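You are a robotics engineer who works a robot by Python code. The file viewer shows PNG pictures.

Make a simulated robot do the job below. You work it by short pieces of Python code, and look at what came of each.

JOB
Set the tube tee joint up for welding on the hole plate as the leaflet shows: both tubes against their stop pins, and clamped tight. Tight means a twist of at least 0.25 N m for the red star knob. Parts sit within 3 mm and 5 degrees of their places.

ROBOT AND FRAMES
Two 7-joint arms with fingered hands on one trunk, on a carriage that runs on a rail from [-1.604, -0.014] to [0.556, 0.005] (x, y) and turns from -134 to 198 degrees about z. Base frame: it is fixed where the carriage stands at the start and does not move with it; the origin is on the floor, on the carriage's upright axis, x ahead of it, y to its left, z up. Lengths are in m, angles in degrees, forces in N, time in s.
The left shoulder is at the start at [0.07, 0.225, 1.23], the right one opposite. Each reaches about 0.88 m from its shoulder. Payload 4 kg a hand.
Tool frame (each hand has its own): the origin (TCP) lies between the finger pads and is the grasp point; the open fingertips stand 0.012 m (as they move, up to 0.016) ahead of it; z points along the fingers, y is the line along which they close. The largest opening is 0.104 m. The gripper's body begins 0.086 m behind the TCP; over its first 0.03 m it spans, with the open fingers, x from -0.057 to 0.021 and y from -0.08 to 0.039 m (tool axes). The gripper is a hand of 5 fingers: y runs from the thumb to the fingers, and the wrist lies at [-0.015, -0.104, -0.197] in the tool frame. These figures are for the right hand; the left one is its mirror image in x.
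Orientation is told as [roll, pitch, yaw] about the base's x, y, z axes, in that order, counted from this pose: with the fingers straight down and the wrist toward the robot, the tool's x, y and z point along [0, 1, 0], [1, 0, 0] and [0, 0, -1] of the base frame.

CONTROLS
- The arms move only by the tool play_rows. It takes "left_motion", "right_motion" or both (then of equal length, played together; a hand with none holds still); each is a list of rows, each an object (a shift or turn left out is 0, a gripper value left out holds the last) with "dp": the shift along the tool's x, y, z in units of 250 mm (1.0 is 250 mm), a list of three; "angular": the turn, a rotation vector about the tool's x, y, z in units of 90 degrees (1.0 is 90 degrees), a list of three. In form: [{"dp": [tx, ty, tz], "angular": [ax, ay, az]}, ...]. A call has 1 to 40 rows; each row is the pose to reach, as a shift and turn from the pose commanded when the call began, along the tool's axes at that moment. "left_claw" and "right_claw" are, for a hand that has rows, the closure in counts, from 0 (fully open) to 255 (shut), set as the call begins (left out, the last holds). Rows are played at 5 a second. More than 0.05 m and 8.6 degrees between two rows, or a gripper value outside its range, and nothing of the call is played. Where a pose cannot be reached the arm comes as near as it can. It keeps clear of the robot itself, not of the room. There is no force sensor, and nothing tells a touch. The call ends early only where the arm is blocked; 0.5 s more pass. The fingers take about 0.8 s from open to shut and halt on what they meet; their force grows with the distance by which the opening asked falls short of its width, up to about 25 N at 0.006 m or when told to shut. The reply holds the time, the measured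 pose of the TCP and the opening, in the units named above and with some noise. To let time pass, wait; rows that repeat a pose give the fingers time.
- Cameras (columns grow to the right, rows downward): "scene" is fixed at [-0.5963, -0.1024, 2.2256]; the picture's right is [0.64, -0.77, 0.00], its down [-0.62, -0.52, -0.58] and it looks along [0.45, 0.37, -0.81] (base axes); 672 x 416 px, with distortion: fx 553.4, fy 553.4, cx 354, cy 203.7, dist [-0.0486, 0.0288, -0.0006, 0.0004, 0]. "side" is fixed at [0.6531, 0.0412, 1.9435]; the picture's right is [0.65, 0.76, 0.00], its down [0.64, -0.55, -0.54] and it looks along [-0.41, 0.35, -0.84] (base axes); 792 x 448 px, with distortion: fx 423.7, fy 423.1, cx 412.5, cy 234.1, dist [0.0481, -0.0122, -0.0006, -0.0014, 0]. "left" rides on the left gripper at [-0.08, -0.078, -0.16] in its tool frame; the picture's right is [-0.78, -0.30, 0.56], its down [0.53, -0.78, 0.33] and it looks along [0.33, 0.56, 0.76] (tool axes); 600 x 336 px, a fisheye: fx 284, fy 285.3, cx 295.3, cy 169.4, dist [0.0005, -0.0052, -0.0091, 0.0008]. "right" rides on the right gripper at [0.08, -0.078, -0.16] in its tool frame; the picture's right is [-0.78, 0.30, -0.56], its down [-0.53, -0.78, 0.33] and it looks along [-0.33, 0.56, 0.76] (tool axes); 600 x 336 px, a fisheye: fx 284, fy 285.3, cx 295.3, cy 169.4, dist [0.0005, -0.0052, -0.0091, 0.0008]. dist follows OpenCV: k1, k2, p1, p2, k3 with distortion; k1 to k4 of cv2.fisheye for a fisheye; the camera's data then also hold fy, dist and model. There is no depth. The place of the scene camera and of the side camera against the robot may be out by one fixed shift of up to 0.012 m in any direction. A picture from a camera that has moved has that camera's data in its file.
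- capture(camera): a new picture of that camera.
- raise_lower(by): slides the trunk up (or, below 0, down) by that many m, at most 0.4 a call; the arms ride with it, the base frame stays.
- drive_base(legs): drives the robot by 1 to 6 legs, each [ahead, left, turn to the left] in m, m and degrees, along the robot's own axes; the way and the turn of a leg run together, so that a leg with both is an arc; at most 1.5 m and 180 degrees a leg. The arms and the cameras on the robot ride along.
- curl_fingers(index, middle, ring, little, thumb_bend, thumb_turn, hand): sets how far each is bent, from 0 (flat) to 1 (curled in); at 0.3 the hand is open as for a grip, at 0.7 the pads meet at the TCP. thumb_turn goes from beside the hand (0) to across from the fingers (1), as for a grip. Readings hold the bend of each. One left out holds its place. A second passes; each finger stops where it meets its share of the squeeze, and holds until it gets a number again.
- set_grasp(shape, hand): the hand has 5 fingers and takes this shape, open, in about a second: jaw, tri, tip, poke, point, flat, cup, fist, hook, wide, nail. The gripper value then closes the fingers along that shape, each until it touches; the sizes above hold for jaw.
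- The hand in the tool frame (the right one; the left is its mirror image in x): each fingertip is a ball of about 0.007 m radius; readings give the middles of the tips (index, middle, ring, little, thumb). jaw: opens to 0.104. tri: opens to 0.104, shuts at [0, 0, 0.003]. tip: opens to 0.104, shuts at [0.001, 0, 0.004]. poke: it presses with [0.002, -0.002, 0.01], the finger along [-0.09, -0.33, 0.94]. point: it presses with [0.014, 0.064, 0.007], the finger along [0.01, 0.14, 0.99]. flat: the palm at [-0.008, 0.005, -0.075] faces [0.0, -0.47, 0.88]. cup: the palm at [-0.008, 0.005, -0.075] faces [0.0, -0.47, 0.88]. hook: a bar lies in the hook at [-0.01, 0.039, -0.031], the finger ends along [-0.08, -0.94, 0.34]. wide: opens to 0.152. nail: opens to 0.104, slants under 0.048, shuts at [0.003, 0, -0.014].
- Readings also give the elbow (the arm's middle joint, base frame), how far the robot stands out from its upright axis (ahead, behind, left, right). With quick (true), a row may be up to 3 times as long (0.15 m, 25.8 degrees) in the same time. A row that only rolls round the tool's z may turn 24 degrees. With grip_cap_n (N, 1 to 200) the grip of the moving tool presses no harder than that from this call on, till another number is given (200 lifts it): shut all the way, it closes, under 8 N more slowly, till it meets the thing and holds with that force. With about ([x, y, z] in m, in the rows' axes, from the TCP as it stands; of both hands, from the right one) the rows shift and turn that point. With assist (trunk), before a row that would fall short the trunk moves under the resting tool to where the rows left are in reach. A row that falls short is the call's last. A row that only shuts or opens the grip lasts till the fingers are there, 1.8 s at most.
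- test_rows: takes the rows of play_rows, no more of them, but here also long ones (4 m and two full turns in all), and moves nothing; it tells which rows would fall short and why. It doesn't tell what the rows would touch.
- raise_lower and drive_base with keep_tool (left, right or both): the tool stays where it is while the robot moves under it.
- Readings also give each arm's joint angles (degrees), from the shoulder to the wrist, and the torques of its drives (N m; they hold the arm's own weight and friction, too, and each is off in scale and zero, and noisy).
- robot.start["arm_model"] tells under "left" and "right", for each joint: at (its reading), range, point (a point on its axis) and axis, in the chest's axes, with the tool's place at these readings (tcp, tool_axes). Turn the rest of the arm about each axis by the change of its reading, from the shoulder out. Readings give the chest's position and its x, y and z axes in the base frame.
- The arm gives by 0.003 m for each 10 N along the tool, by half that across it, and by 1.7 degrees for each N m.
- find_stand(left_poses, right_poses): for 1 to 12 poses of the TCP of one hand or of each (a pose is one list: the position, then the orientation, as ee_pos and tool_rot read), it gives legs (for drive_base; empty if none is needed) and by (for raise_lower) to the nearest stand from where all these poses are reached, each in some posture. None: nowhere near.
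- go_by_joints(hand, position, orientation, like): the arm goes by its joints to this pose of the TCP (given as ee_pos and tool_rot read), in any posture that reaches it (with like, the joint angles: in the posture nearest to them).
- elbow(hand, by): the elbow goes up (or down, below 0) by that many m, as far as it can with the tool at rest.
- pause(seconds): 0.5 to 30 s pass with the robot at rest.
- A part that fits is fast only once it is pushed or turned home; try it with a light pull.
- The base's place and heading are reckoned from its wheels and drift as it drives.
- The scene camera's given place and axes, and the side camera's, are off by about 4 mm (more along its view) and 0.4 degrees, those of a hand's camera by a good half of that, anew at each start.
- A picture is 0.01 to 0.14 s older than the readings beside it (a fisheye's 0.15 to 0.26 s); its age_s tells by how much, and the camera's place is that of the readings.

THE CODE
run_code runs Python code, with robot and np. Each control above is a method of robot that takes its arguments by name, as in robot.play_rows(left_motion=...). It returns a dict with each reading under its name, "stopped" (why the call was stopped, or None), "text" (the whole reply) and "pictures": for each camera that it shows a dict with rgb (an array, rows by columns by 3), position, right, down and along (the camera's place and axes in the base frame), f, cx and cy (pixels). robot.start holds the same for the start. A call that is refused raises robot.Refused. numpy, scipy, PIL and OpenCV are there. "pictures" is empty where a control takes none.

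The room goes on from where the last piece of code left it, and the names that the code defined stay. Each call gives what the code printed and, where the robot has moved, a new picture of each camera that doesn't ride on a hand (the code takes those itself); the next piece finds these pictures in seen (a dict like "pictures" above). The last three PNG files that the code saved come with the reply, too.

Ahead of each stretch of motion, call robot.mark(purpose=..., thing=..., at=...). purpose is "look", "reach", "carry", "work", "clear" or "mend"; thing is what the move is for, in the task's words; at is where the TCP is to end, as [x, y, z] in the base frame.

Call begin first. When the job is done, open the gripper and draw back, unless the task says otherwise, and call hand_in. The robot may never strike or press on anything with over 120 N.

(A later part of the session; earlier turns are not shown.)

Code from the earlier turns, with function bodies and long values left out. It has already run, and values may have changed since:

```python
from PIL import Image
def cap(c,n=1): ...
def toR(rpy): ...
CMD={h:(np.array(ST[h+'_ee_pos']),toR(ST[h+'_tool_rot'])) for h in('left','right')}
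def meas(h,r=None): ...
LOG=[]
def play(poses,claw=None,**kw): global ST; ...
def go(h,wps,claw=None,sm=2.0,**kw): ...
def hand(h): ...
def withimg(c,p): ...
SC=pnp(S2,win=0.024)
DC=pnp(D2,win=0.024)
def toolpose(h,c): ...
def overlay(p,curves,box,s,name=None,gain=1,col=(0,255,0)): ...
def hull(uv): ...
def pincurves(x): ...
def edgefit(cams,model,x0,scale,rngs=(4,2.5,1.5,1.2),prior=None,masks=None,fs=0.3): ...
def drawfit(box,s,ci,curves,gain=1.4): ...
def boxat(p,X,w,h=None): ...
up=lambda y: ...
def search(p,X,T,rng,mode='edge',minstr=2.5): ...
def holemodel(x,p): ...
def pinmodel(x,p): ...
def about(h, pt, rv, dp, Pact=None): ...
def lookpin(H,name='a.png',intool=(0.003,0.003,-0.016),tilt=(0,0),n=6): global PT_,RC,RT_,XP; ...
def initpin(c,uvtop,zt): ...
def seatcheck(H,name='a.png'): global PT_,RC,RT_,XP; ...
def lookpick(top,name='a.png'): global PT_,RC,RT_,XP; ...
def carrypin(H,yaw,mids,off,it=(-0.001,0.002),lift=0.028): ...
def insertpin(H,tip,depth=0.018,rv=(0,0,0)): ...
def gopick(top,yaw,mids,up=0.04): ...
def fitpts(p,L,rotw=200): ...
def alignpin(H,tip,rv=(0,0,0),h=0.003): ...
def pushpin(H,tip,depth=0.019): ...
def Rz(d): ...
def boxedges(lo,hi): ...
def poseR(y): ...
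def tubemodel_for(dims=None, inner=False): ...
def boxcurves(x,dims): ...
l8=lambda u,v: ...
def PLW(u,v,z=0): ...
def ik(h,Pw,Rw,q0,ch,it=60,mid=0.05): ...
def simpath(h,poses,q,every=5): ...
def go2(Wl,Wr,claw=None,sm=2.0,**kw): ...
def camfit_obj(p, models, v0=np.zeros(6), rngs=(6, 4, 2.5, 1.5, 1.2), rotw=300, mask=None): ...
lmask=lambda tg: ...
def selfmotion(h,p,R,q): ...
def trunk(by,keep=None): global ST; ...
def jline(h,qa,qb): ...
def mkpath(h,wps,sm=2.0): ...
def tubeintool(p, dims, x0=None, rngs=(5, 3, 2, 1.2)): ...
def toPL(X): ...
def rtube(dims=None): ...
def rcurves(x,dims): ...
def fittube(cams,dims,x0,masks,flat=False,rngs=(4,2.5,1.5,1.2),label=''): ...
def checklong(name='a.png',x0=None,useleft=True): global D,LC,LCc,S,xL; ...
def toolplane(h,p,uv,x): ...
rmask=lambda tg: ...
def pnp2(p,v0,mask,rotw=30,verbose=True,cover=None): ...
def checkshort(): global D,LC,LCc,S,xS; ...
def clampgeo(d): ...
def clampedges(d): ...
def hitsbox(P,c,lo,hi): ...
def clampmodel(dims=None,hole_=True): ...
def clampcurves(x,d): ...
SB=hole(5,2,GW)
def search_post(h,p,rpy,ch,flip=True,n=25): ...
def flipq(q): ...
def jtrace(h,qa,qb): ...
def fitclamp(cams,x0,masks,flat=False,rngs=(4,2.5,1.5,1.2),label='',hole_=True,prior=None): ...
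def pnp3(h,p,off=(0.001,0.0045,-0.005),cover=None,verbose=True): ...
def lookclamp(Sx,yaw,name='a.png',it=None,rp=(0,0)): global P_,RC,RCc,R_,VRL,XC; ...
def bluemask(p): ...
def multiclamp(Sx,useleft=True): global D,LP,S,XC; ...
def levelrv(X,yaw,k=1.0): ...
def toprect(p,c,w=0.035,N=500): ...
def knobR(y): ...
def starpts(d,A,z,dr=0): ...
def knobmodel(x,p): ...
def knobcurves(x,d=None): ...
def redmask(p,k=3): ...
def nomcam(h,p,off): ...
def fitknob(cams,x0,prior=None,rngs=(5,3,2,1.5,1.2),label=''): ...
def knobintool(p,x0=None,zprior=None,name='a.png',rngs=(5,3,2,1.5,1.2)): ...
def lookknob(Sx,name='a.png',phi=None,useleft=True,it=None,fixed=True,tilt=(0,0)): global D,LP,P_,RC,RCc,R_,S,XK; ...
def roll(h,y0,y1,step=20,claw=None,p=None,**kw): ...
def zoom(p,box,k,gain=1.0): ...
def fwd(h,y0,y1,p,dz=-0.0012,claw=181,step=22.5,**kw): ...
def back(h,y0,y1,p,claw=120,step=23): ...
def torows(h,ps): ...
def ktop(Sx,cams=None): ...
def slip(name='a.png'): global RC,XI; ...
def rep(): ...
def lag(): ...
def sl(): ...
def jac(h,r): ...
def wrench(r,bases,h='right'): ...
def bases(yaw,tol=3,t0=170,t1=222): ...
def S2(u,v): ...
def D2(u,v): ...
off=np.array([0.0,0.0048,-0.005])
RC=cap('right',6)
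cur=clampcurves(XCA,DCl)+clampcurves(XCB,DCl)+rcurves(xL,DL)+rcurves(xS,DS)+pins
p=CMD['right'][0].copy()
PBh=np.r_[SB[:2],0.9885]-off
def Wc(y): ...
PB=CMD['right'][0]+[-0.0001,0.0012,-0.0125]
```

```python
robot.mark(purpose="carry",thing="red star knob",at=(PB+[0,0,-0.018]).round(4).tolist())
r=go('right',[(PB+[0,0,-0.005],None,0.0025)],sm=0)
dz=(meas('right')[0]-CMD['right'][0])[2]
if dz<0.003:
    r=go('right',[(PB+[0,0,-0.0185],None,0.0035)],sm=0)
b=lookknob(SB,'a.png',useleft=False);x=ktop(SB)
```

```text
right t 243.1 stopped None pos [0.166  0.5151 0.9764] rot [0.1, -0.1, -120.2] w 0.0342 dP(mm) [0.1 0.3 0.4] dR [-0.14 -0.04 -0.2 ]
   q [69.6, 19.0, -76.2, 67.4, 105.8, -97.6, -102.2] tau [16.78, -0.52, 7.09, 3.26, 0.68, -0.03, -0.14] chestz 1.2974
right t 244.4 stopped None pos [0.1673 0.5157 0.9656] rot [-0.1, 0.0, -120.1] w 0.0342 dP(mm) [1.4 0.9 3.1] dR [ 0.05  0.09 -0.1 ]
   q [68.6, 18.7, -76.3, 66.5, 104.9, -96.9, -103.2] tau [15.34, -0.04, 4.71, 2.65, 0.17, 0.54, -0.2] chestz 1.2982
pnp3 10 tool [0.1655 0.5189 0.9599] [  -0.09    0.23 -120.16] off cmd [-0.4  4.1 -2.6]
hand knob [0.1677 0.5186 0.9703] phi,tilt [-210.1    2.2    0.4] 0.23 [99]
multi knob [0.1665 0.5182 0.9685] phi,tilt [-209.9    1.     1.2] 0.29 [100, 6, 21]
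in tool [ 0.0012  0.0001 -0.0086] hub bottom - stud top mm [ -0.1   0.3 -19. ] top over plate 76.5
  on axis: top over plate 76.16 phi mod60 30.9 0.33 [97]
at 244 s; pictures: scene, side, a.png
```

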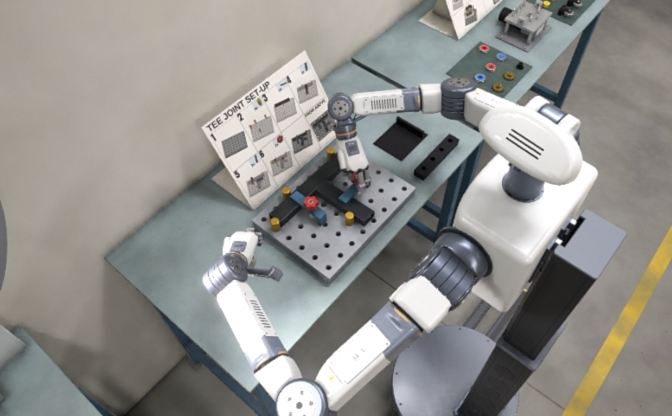

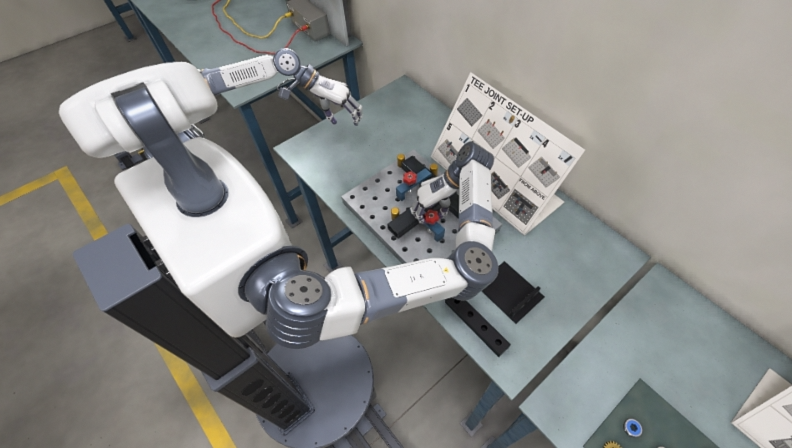

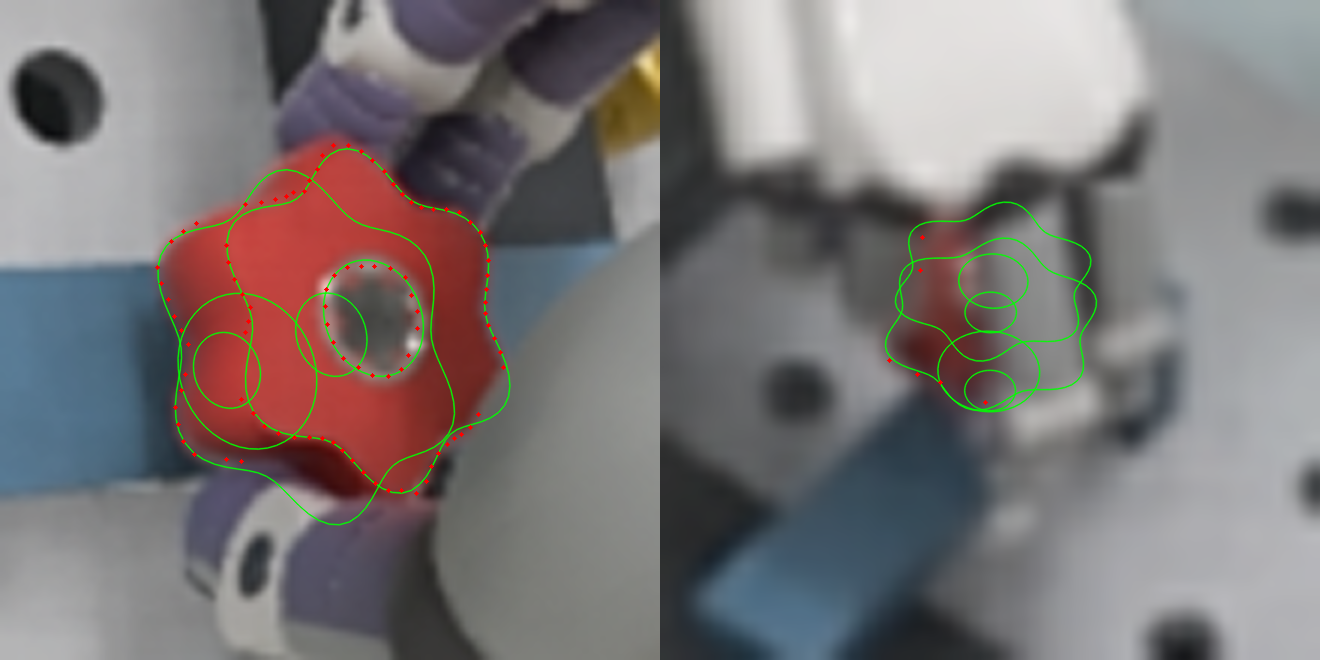

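```python
PB=CMD['right'][0].copy()
robot.mark(purpose="work",thing="red star knob",at=PB.round(4).tolist())
def oktest(y0,y1,p):
    t=robot.test_rows(right_motion=torows('right',[(p,toR([0,0,y])) for y in np.linspace(y0,y1,13)[1:]]))['text'].split('\n')[0]
    if not t.startswith('every'): print(t)
    return t.startswith('every')
if oktest(240,0,PB):
    r=roll('right',240,0,20);hand('right');rep();sl()
    PB=PB+[0.0003,-0.0003,0.0028]
    if not r['stopped'] and oktest(0,240,PB):
        r=back('right',0,240,PB,step=23.9);rep()
        b=lookknob(SB,'a.png',useleft=False);x=ktop(SB)
```

```text
right t 247.5 stopped None pos [0.1666 0.514  0.9643] rot [0.3, -0.1, -0.2] w 0.0342 dP(mm) [ 0.7 -0.8  1.8] dR [ 0.3 -0.1 -0.2]
   q [77.5, 8.4, -97.0, 82.2, 68.5, -115.4, 163.7] tau [14.62, -1.18, 6.2, 1.27, -0.16, -0.16, -0.16] chestz 1.2984
tri 0.0342 [0.57, 0.57, 1.0, 1.0, 0.58, 1.0] [[0.0089, 0.0235, 0.0041], [-0.0094, 0.0252, 0.0022], [-0.0251, -0.004, -0.0658], [-0.0372, -0.0043, -0.0711], [-0.0012, -0.0256, 0.0036]]
   dR [ 0.3 -0.1 -0.2] w 0.0342 elbow z 1.2246
rel. hand (yaw-90 frame) knob [-0.0012 -0.0007  0.0104] phi,tilt [ 2.2 -1.8  0.3] 0.19 [90]
right t 252.3 stopped None pos [0.1665 0.5137 0.9646] rot [0.1, -0.1, -120.1] w 0.0555 dP(mm) [ 0.3 -0.8 -0.7] dR [-0.14 -0.04 -0.1 ]
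   q [78.7, 19.0, -95.9, 66.0, 120.1, -87.0, -107.5] tau [17.57, 0.0, 6.94, 1.31, 0.74, -0.14, -0.16] chestz 1.3015
   dR [-0.14 -0.04 -0.1 ] w 0.0555 elbow z 1.234
pnp3 10 tool [0.1648 0.5189 0.9592] [   0.12    0.1  -120.15] off cmd [-1.4  4.4 -6.1]
hand knob [0.1666 0.5184 0.9676] phi,tilt [-207.3    0.7    1.1] 0.27 [102]
multi knob [0.1665 0.5184 0.9675] phi,tilt [-207.4    0.6    1.1] 0.28 [102, 4, 22]
in tool [ 0.0018 -0.0004 -0.0083] hub bottom - stud top mm [ -0.    0.3 -20. ] top over plate 75.5
  on axis: top over plate 74.84 phi mod60 33.2 0.32 [102]
at 252 s; pictures: scene, side, b.png, a.png
```

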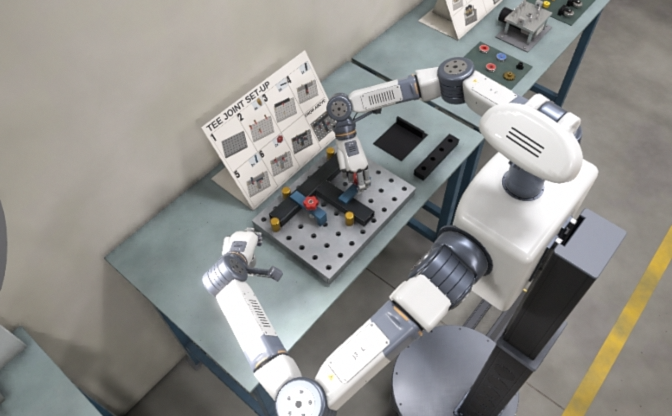

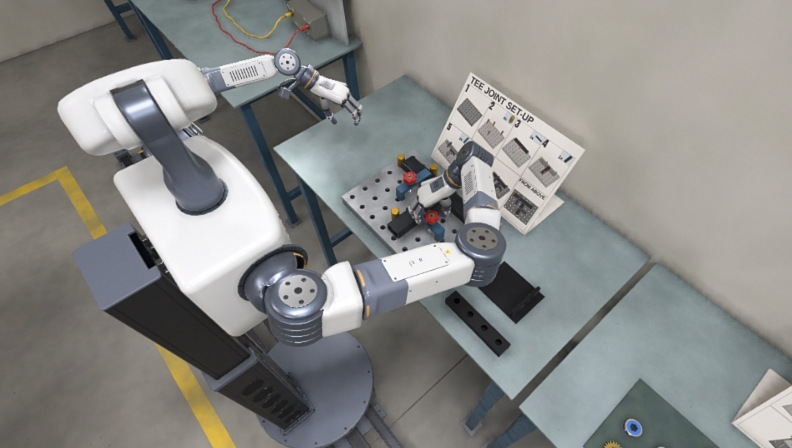

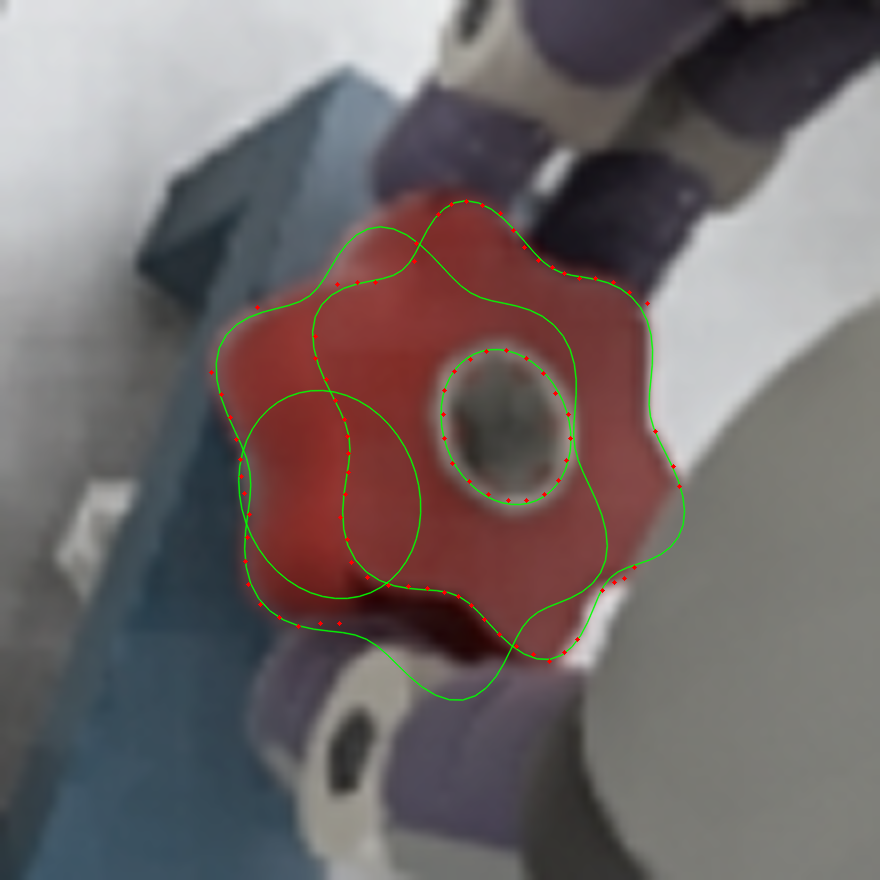

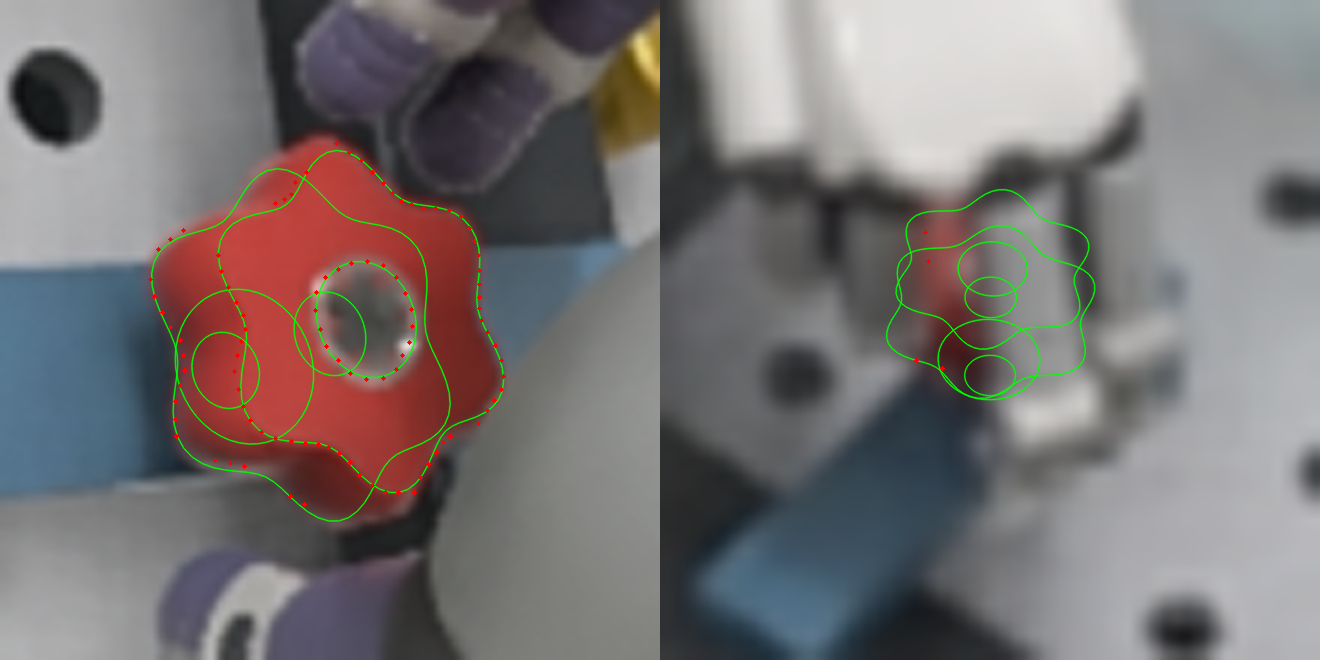

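```python
robot.mark(purpose="work",thing="red star knob",at=(PB+[0,0,-0.004]).round(4).tolist())
PB=PB+[0.0004,0,0.0]
for k in range(4):
    if not oktest(244,4,PB): break
    r=fwd('right',244,4,PB,dz=-0.0007,step=23.9);rep();s0=sl()
    if r['stopped'] or lag()>0.7 or s0>14: break
    PB=PB+[0,0,-0.001]
    r=back('right',4,244,PB,step=23.9)
    if r['stopped']: break
else:
    b=lookknob(SB,'a.png',useleft=False);x=ktop(SB)
```

```text
right t 255.8 stopped None pos [0.166  0.5147 0.9643] rot [0.4, 0.2, 4.3] w 0.0346 dP(mm) [-0.6  0.2 -0.3] dR [0.38 0.23 0.3 ]
   q [81.8, 8.3, -103.5, 84.4, 72.0, -109.9, 162.8] tau [18.25, 0.02, 7.16, 0.2, -0.75, -0.81, 0.03] chestz 1.3011
   dR [0.38 0.23 0.3 ] w 0.0346 elbow z 1.2472
rel. hand (yaw-90 frame) knob [-0.0018 -0.0001  0.0088] phi,tilt [ 1.2 -1.1  0.6] 0.18 [92]
right t 261.1 stopped None pos [0.1669 0.5144 0.9637] rot [-0.1, -0.4, -115.9] w 0.0556 dP(mm) [ 0.3 -0.1 -0.6] dR [-0.32  0.26  0.1 ]
   q [79.3, 17.8, -97.3, 64.5, 120.7, -88.8, -111.7] tau [17.64, -1.15, 6.16, 1.51, 0.72, -0.29, -0.11] chestz 1.303
right t 265.1 stopped None pos [0.1661 0.5125 0.9628] rot [0.3, 0.1, 4.0] w 0.034 dP(mm) [-0.5 -2.  -0.8] dR [ 0.29  0.12 -0.  ]
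   q [81.9, 8.2, -103.6, 84.2, 72.5, -109.9, 162.8] tau [18.07, -0.37, 6.82, 0.04, -0.58, -0.97, -0.02] chestz 1.3009
   dR [ 0.29  0.12 -0.  ] w 0.034 elbow z 1.2436
rel. hand (yaw-90 frame) knob [-0.0019 -0.0003  0.0092] phi,tilt [ 3.7 -0.7  1.3] 0.22 [96]
right t 270.2 stopped None pos [0.1677 0.5141 0.9643] rot [0.0, 0.0, -116.2] w 0.0558 dP(mm) [ 1.1 -0.4  1. ] dR [ 0.   0.  -0.2]
   q [79.4, 18.1, -96.9, 65.2, 120.3, -88.7, -110.9] tau [17.86, -0.68, 6.26, 1.13, 0.64, -0.07, 0.0] chestz 1.2999
right t 274.3 stopped None pos [0.1676 0.5143 0.9621] rot [0.3, -0.1, 4.1] w 0.035 dP(mm) [ 1.  -0.2 -0.5] dR [ 0.31 -0.08  0.1 ]
   q [81.3, 8.2, -103.4, 83.9, 71.6, -110.1, 162.5] tau [17.16, 0.4, 6.08, 0.13, -0.65, -1.04, -0.05] chestz 1.3022
   dR [ 0.31 -0.08  0.1 ] w 0.035 elbow z 1.248
rel. hand (yaw-90 frame) knob [-0.0011 -0.0007  0.0086] phi,tilt [ 2.3 -1.2  1.1] 0.21 [95]
right t 279.6 stopped None pos [0.1684 0.514  0.9636] rot [-0.2, -0.3, -115.8] w 0.0554 dP(mm) [ 1.8 -0.5  1.3] dR [-0.18  0.31  0.2 ]
   q [79.5, 18.0, -96.9, 64.9, 120.6, -89.0, -111.3] tau [17.94, -1.19, 6.4, 1.46, 0.71, -0.1, -0.06] chestz 1.2974
right t 283.6 stopped None pos [0.1657 0.5153 0.9612] rot [0.4, 0.1, 3.9] w 0.034 dP(mm) [-0.9  0.8 -0.4] dR [ 0.39  0.13 -0.1 ]
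   q [82.0, 8.3, -103.8, 84.2, 72.3, -109.7, 162.9] tau [15.14, 0.66, 4.84, 0.64, -0.34, -1.18, -0.02] chestz 1.2983
   dR [ 0.39  0.13 -0.1 ] w 0.034 elbow z 1.2455
rel. hand (yaw-90 frame) knob [-0.0013 -0.0007  0.0088] phi,tilt [ 3.4 -1.3  1.2] 0.2 [103]
right t 288.6 stopped None pos [0.1652 0.5148 0.9606] rot [0.0, -0.2, -116.2] w 0.0554 dP(mm) [-1.4  0.3 -0.7] dR [-0.18  0.09 -0.2 ]
   q [78.4, 18.0, -95.2, 64.8, 119.1, -89.7, -110.6] tau [17.83, -1.34, 6.46, 1.28, 0.68, -0.23, -0.14] chestz 1.2971
pnp3 10 tool [0.1638 0.5185 0.9559] [  -0.55   -0.28 -117.1 ] off cmd [-2.8  4.  -5.4]
hand knob [0.1663 0.5184 0.9632] phi,tilt [-204.     0.9    1.6] 0.21 [98]
multi knob [0.1664 0.5184 0.9633] phi,tilt [-204.     0.9    1.5] 0.21 [97, 2, 21]
in tool [ 0.0022 -0.001  -0.0074] hub bottom - stud top mm [ -0.4   0.4 -24.2] top over plate 71.3
  on axis: top over plate 70.98 phi mod60 36.6 0.32 [96]
at 289 s; pictures: scene, side, b.png, a.png
```

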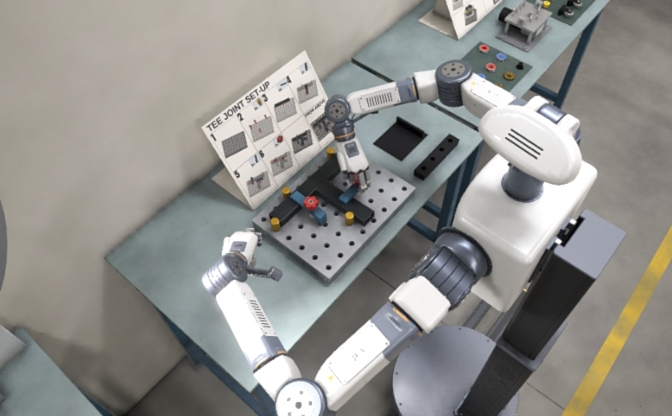

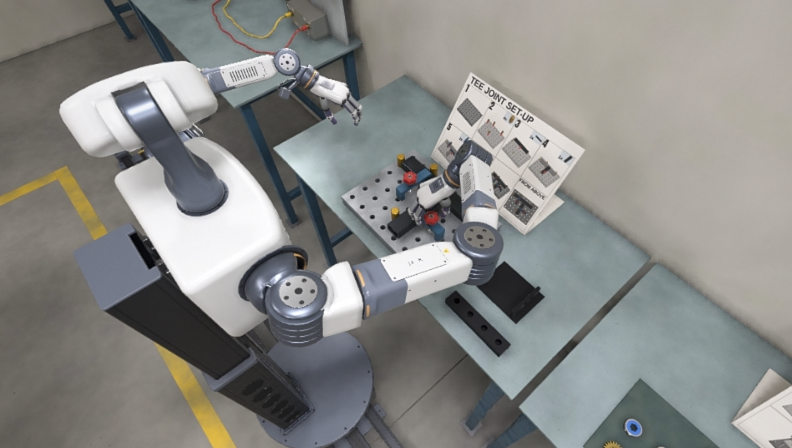

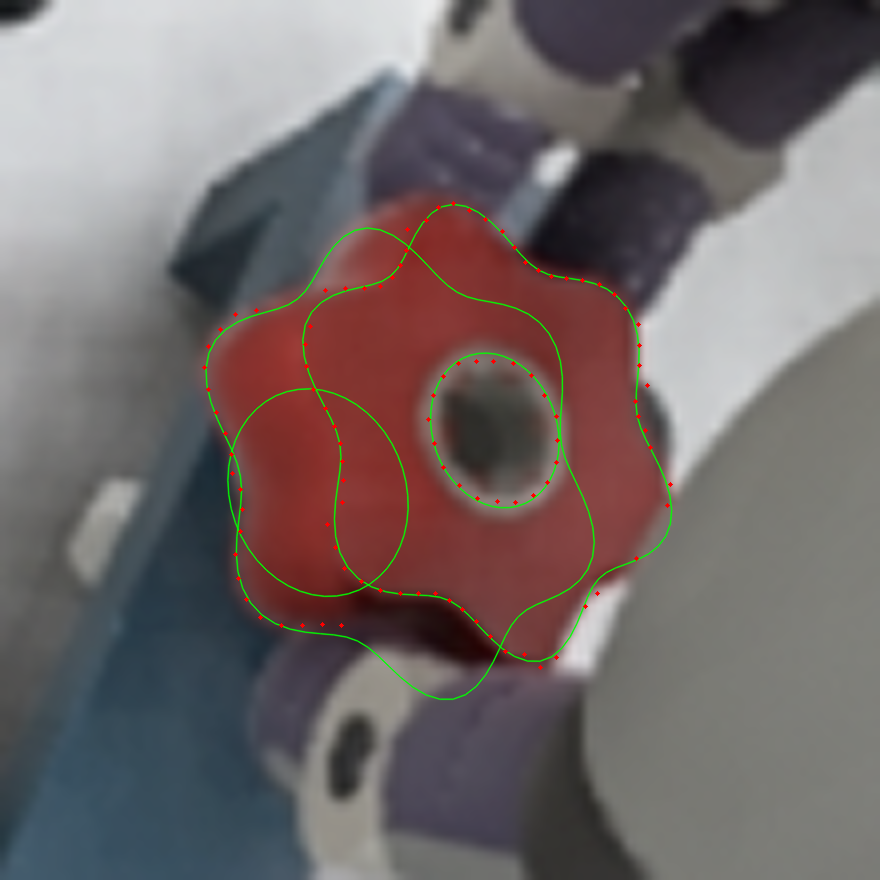

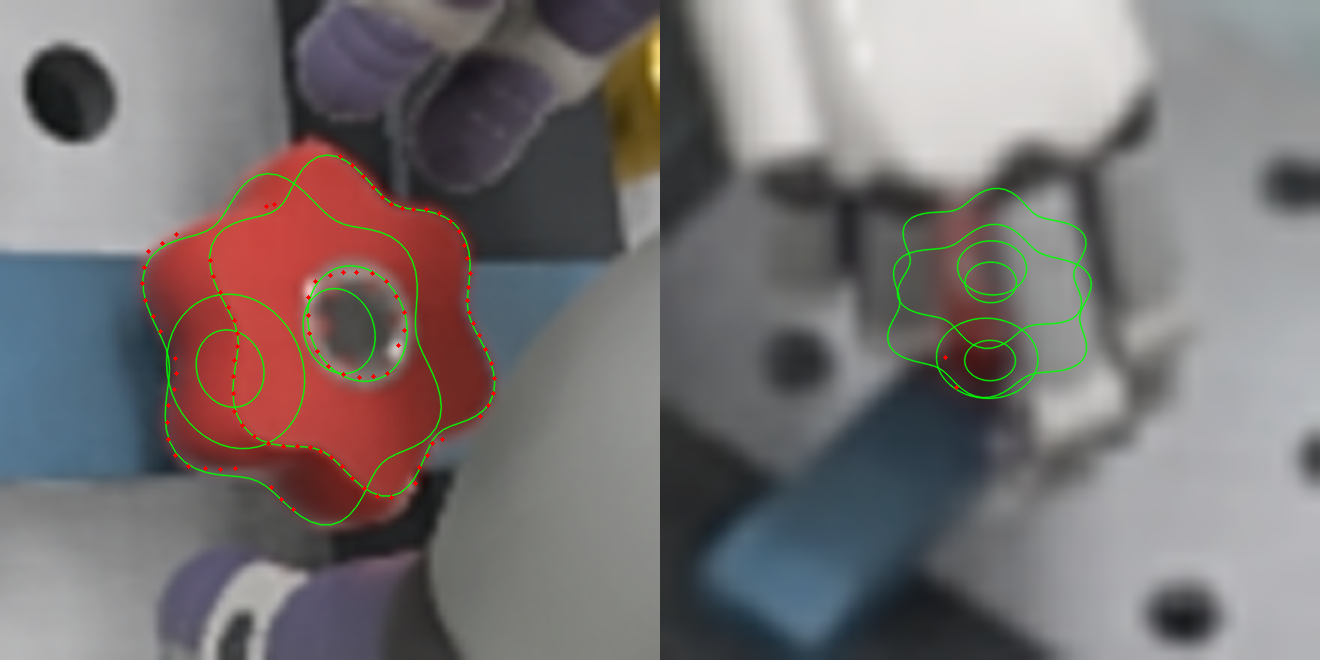

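```python
robot.mark(purpose="work",thing="red star knob",at=PB.round(4).tolist())
PB=PB+[0.0003,0,0.0003]
assert oktest(244,4,PB)
r=fwd('right',244,4,PB,dz=-0.0007,step=23.9);rep();s0=sl()
if not r['stopped'] and lag()<0.6 and s0<10:
    PB=PB+[0,0,-0.0007]
    r=back('right',4,244,PB,step=23.9)
    b=lookknob(SB,'a.png',useleft=False);x=ktop(SB)
    r=fwd('right',244,164,PB,dz=-0.0002,step=20);hand('right');rep();s0=sl()
```

```text
right t 292.6 stopped None pos [0.1656 0.515  0.9603] rot [0.3, 0.0, 4.2] w 0.0341 dP(mm) [-1.3  0.5 -0.6] dR [0.3  0.02 0.2 ]
   q [79.8, 8.8, -100.7, 84.2, 69.5, -112.2, 161.8] tau [16.63, 0.43, 6.25, 0.41, -0.87, -0.73, 0.16] chestz 1.2975
   dR [0.3  0.02 0.2 ] w 0.0341 elbow z 1.2321
rel. hand (yaw-90 frame) knob [-0.001  -0.0004  0.007 ] phi,tilt [ 4.6 -0.7 -1.3] 0.27 [99]
right t 297.5 stopped None pos [0.1654 0.514  0.9606] rot [0.0, -0.1, -116.1] w 0.0554 dP(mm) [-1.5 -0.5 -0.3] dR [-0.09  0.04 -0.1 ]
   q [77.4, 18.0, -93.7, 64.8, 117.7, -90.2, -110.4] tau [18.03, -0.33, 6.12, 1.7, 0.71, -0.12, -0.08] chestz 1.301
pnp3 10 tool [0.1636 0.5178 0.9555] [  -0.52   -0.42 -117.64] off cmd [-3.3  3.3 -5.4]
hand knob [0.1671 0.5186 0.9634] phi,tilt [-201.4    0.4    0.7] 0.21 [112]
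multi knob [0.1669 0.5186 0.9632] phi,tilt [-201.4    0.2    0.8] 0.27 [112, 2, 22]
in tool [ 0.0025 -0.0022 -0.0077] hub bottom - stud top mm [  0.5   0.3 -24.3] top over plate 71.2
  on axis: top over plate 69.92 phi mod60 38.7 0.32 [110]
right t 300.1 stopped None pos [0.1654 0.5141 0.9603] rot [-0.1, 0.0, 164.4] w 0.0333 dP(mm) [-1.5 -0.4 -0.4] dR [ 0.1  -0.03  0.4 ]
   q [86.2, 38.7, -108.5, 99.8, 96.2, -34.3, -20.8] tau [15.8, -0.07, 8.71, 1.44, 0.23, 1.25, 0.04] chestz 1.2948
tri 0.0333 [0.57, 0.57, 1.0, 1.0, 0.58, 1.0] [[0.0099, 0.0232, 0.0043], [-0.0077, 0.0251, 0.0045], [-0.0245, -0.0039, -0.0651], [-0.0366, -0.0045, -0.07], [-0.0038, -0.0257, 0.0034]]
   dR [ 0.1  -0.03  0.4 ] w 0.0333 elbow z 1.269
rel. hand (yaw-90 frame) knob [-0.0009 -0.0003  0.0074] phi,tilt [16.8 -0.5  0.2] 0.27 [112]
at 300 s; pictures: scene, side, a.png, b.png
```

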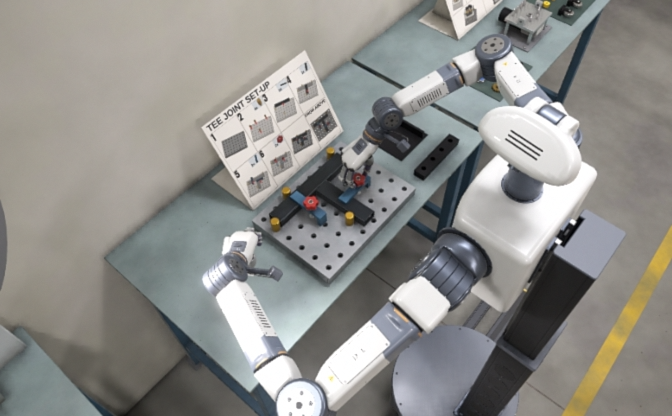

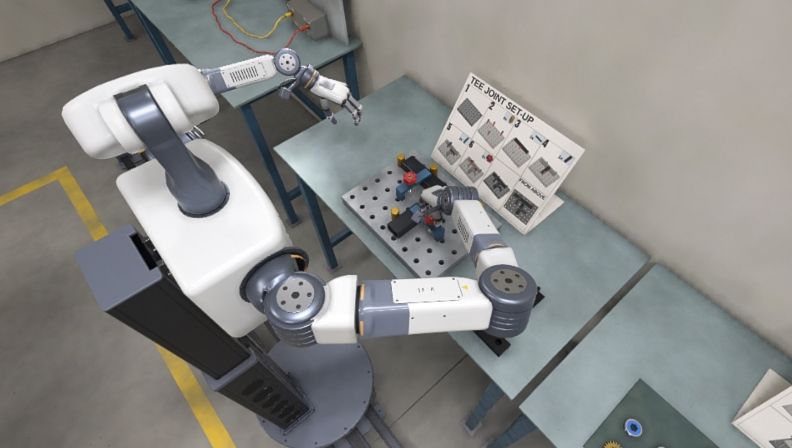

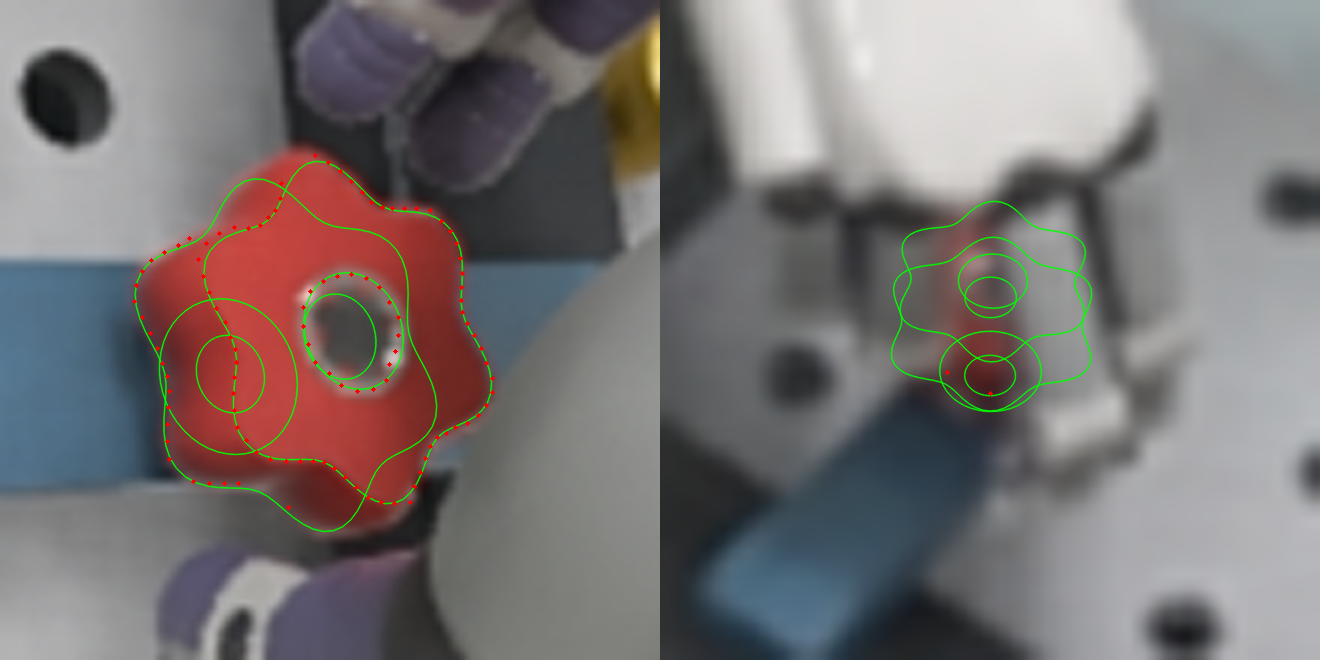

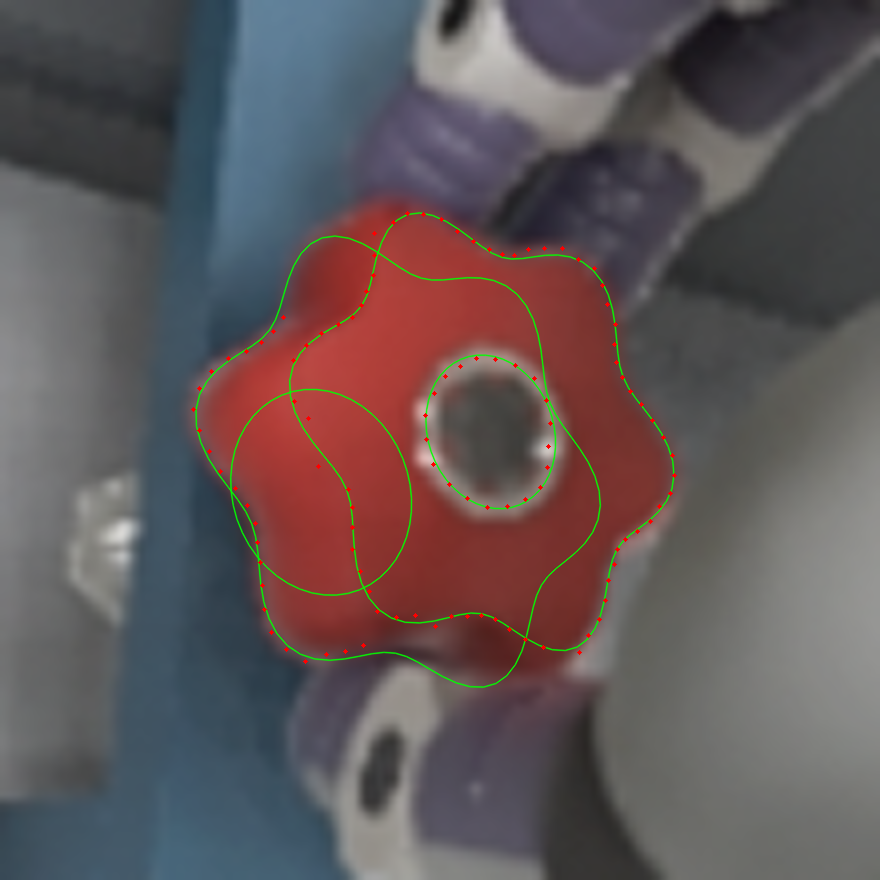

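```python
robot.mark(purpose="work",thing="red star knob",at=PB.round(4).tolist())
r=roll('right',164,116,8,claw=200);hand('right');rep()
RC=cap('right',6);RCc=pnp3('right',RC,off);P_,R_=toolpose('right',RCc)
best=None
for ph in (0,15,30,45):
    x=fitknob([RCc],np.r_[SB[:2],0.9625,np.radians(ph),0,0])
    if best is None or edgefit.med/edgefit.n[0]<best[0]: best=(edgefit.med/edgefit.n[0],x)
XK=fitknob([RCc],best[1]);x=ktop(SB)
Image.fromarray(drawfit((235,165,345,275),8,0,knobcurves(XK),gain=1.2)).save('a.png')
tight2=LOG[-1]
```

```text
right t 301.8 stopped None pos [0.1657 0.5141 0.9611] rot [0.0, -0.3, 116.7] w 0.0295 dP(mm) [-1.2 -0.4  0.4] dR [0.27 0.13 0.7 ]
   q [80.5, 38.2, -103.3, 113.5, 40.4, -55.2, 65.7] tau [14.14, 0.75, 7.33, 0.84, -0.39, 0.11, 0.35] chestz 1.2919
tri 0.0295 [0.58, 0.57, 1.0, 1.0, 0.58, 1.0] [[0.0099, 0.0232, 0.0043], [-0.009, 0.024, 0.0047], [-0.0245, -0.0039, -0.0651], [-0.0366, -0.0045, -0.07], [-0.0045, -0.0249, 0.0036]]
   dR [0.27 0.13 0.7 ] w 0.0295 elbow z 1.2401
pnp3 18 tool [0.1663 0.5186 0.9554] [  0.27  -0.13 117.31] off cmd [-0.6  4.1 -5.3]
 knob [0.1659 0.518  0.9624] phi,tilt [-12.   -0.1  -0.4] 0.18 [103]
 knob [0.1664 0.5195 0.9596] phi,tilt [ 7.3 12.5  3.6] 0.31 [63]
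 knob [0.1659 0.518  0.9625] phi,tilt [48.   0.  -0.4] 0.19 [103]
 knob [0.1659 0.5181 0.9623] phi,tilt [47.9  0.1 -0.5] 0.18 [102]
 knob [0.1659 0.518  0.9624] phi,tilt [48.   0.  -0.5] 0.19 [103]
  on axis: top over plate 69.9 phi mod60 48.0 0.19 [103]
at 302 s; pictures: scene, side, a.png
```

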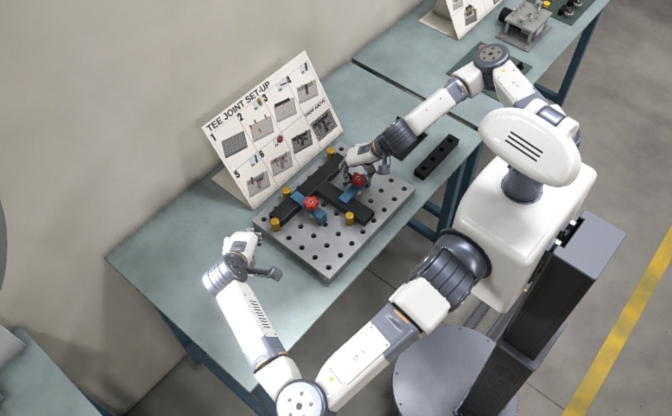

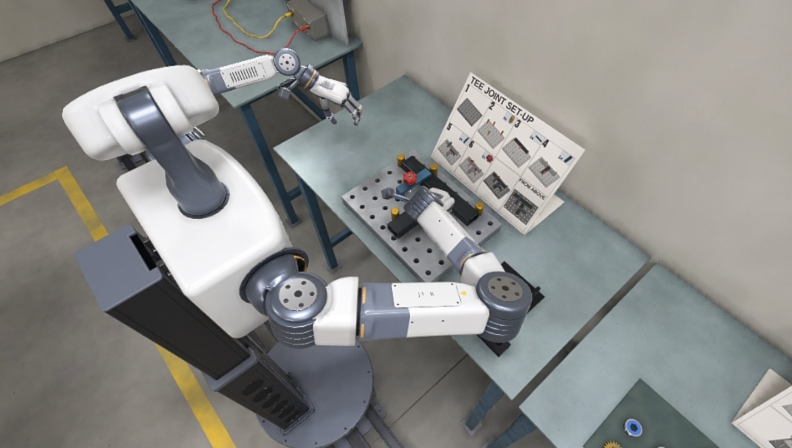

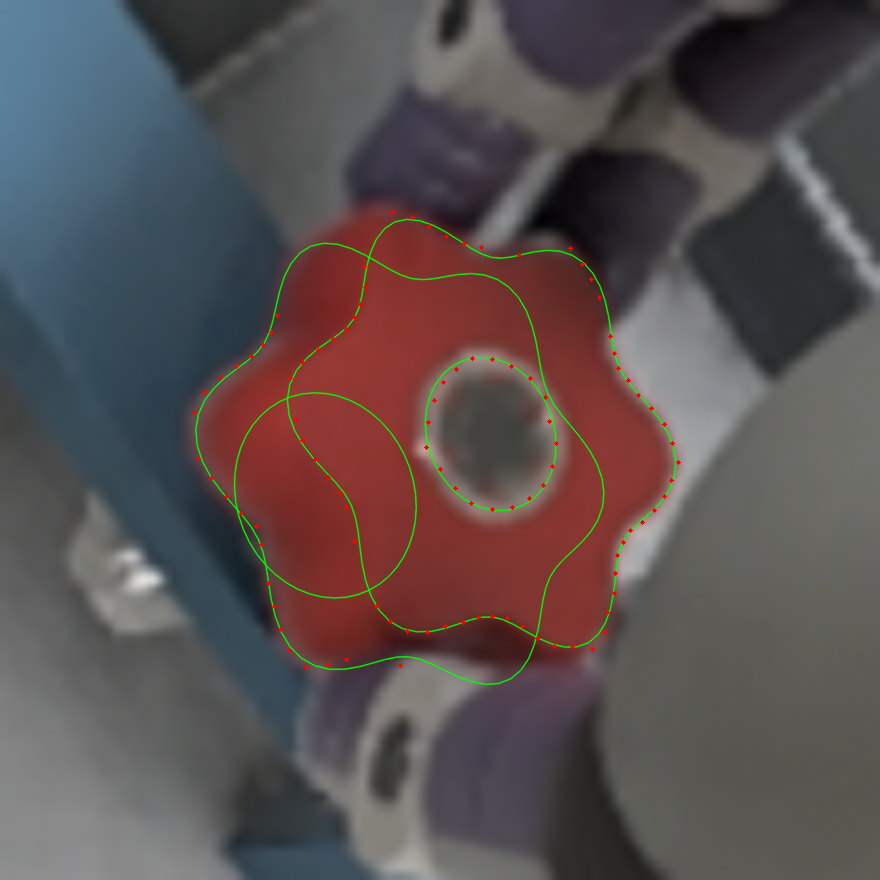

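```python
robot.mark(purpose="work",thing="red star knob",at=PB.round(4).tolist())
r=roll('right',116,100,6);hand('right');rep()
tight2=LOG[-1]
RC=cap('right',6);RCc=pnp3('right',RC,off);P_,R_=toolpose('right',RCc)
XK=fitknob([RCc],np.r_[SB[:2],0.9625,np.radians(36),0,0]);x=ktop(SB)
Image.fromarray(drawfit((235,165,345,275),6,0,knobcurves(XK),gain=1.2)).save('a.png')
# parts, from the hand camera and the fixed ones
S=withimg(SC,cap('scene',8));D=withimg(DC,cap('side',8))
overlay(RCc,cur,(60,0,460,336),3,'b.png')
```

```text
right t 302.8 stopped None pos [0.166  0.5143 0.961 ] rot [0.3, -0.1, 101.5] w 0.0294 dP(mm) [-0.9 -0.2  0.3] dR [0.04 0.31 1.5 ]
   q [78.3, 35.1, -101.2, 114.4, 35.9, -68.1, 81.5] tau [13.17, 1.43, 6.77, 1.18, -0.39, -0.52, 0.41] chestz 1.2932
tri 0.0294 [0.58, 0.57, 1.0, 1.0, 0.58, 1.0] [[0.0099, 0.0232, 0.0043], [-0.0097, 0.0238, 0.0034], [-0.0245, -0.0039, -0.0651], [-0.0366, -0.0045, -0.07], [-0.0045, -0.0249, 0.0036]]
   dR [0.04 0.31 1.5 ] w 0.0294 elbow z 1.228
pnp3 16 tool [0.1666 0.5185 0.9554] [  0.41   0.08 102.88] off cmd [-0.3  4.  -5.3]
 knob [0.1657 0.5179 0.9629] phi,tilt [33.4 -1.1 -0.4] 0.22 [106]
  on axis: top over plate 70.0 phi mod60 33.9 0.21 [106]
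at 303 s; pictures: scene, side, a.png, b.png
```

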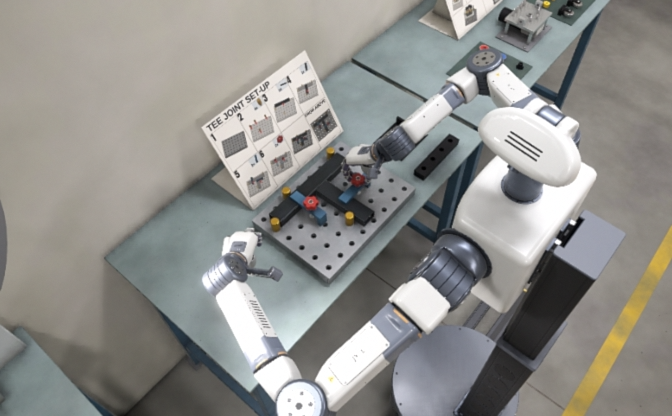

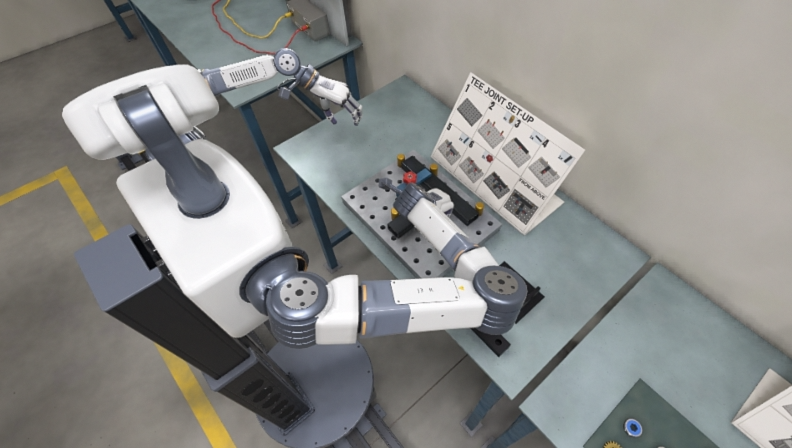

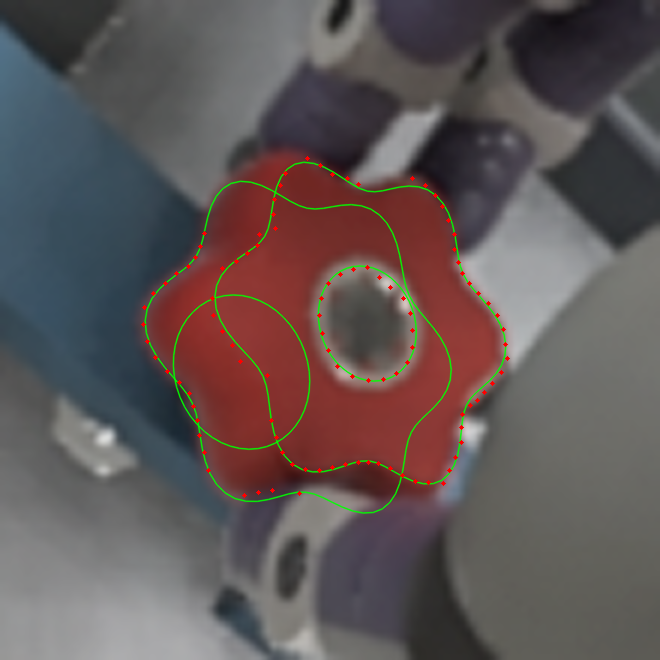

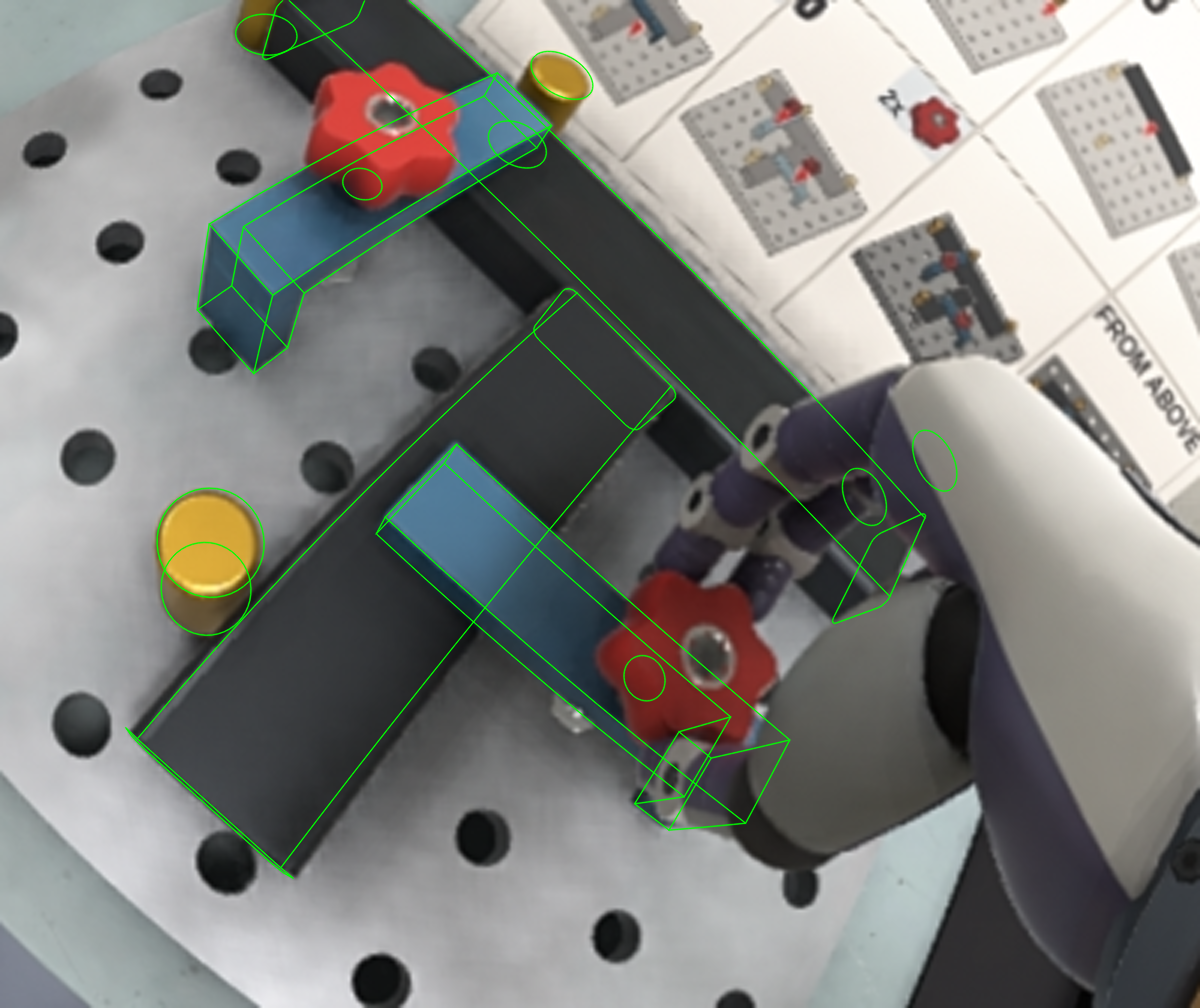

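```python
robot.mark(purpose="clear",thing="red star knob",at=[0.27,0.42,1.11])
p=CMD['right'][0].copy()
ps=[(p,toR([0,0,101]))]
CM=CMD['right'];CMD['right']=ps[0]
ps+=mkpath('right',[(p+[0,0,0.045],[0,0,101],0.018),([0.27,0.42,1.11],[0,0,105],0.04)]);CMD['right']=CM
print(robot.test_rows(right_motion=torows('right',ps))['text'].split('\n')[0])
r=play({'right':ps},{'right':80});hand('right')
S=withimg(SC,cap('scene',10));D=withimg(DC,cap('side',10));RC=cap('right',6);RCc=pnp3('right',RC,off);LPn=pnp3('left',cap('left',6),np.array([-0.001,0.002,-0.005]))
overlay(D,cur,(360,140,500,260),8,'a.png');Image.fromarray(RC['rgb']).resize((1200,672),Image.BICUBIC).save('b.png');overlay(LPn,cur,(300,0,500,180),5,'c.png')
```

```text
every row is in reach
right t 305.2 stopped None pos [0.2713 0.4199 1.1107] rot [0.0, -0.1, 104.8] w 0.0697 dP(mm) [ 1.3 -0.1  0.7] dR [ 0.1   0.03 -0.2 ]
   q [96.3, 63.1, -92.4, 141.8, 60.2, -74.1, 68.3] tau [9.76, -1.27, 6.53, 0.36, -0.48, 0.38, -0.13] chestz 1.2895
tri 0.0697 [0.42, 0.42, 0.95, 0.96, 0.44, 0.99] [[0.0089, 0.0426, 0.0038], [-0.0092, 0.0437, 0.004], [-0.0244, -0.0069, -0.0559], [-0.036, -0.0078, -0.062], [-0.0003, -0.0432, 0.0031]]
pnp3 26 tool [0.2706 0.4253 1.1045] [  0.12  -0.07 104.8 ] off cmd [ 0.6  5.3 -5.5]
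pnp3 18 tool [-0.2349  0.5219  1.0308] [ -0.2  -12.69  37.67] off cmd [ 0.1  1.9 -4.2]
at 305 s; pictures: scene, side, a.png, b.png, c.png
```

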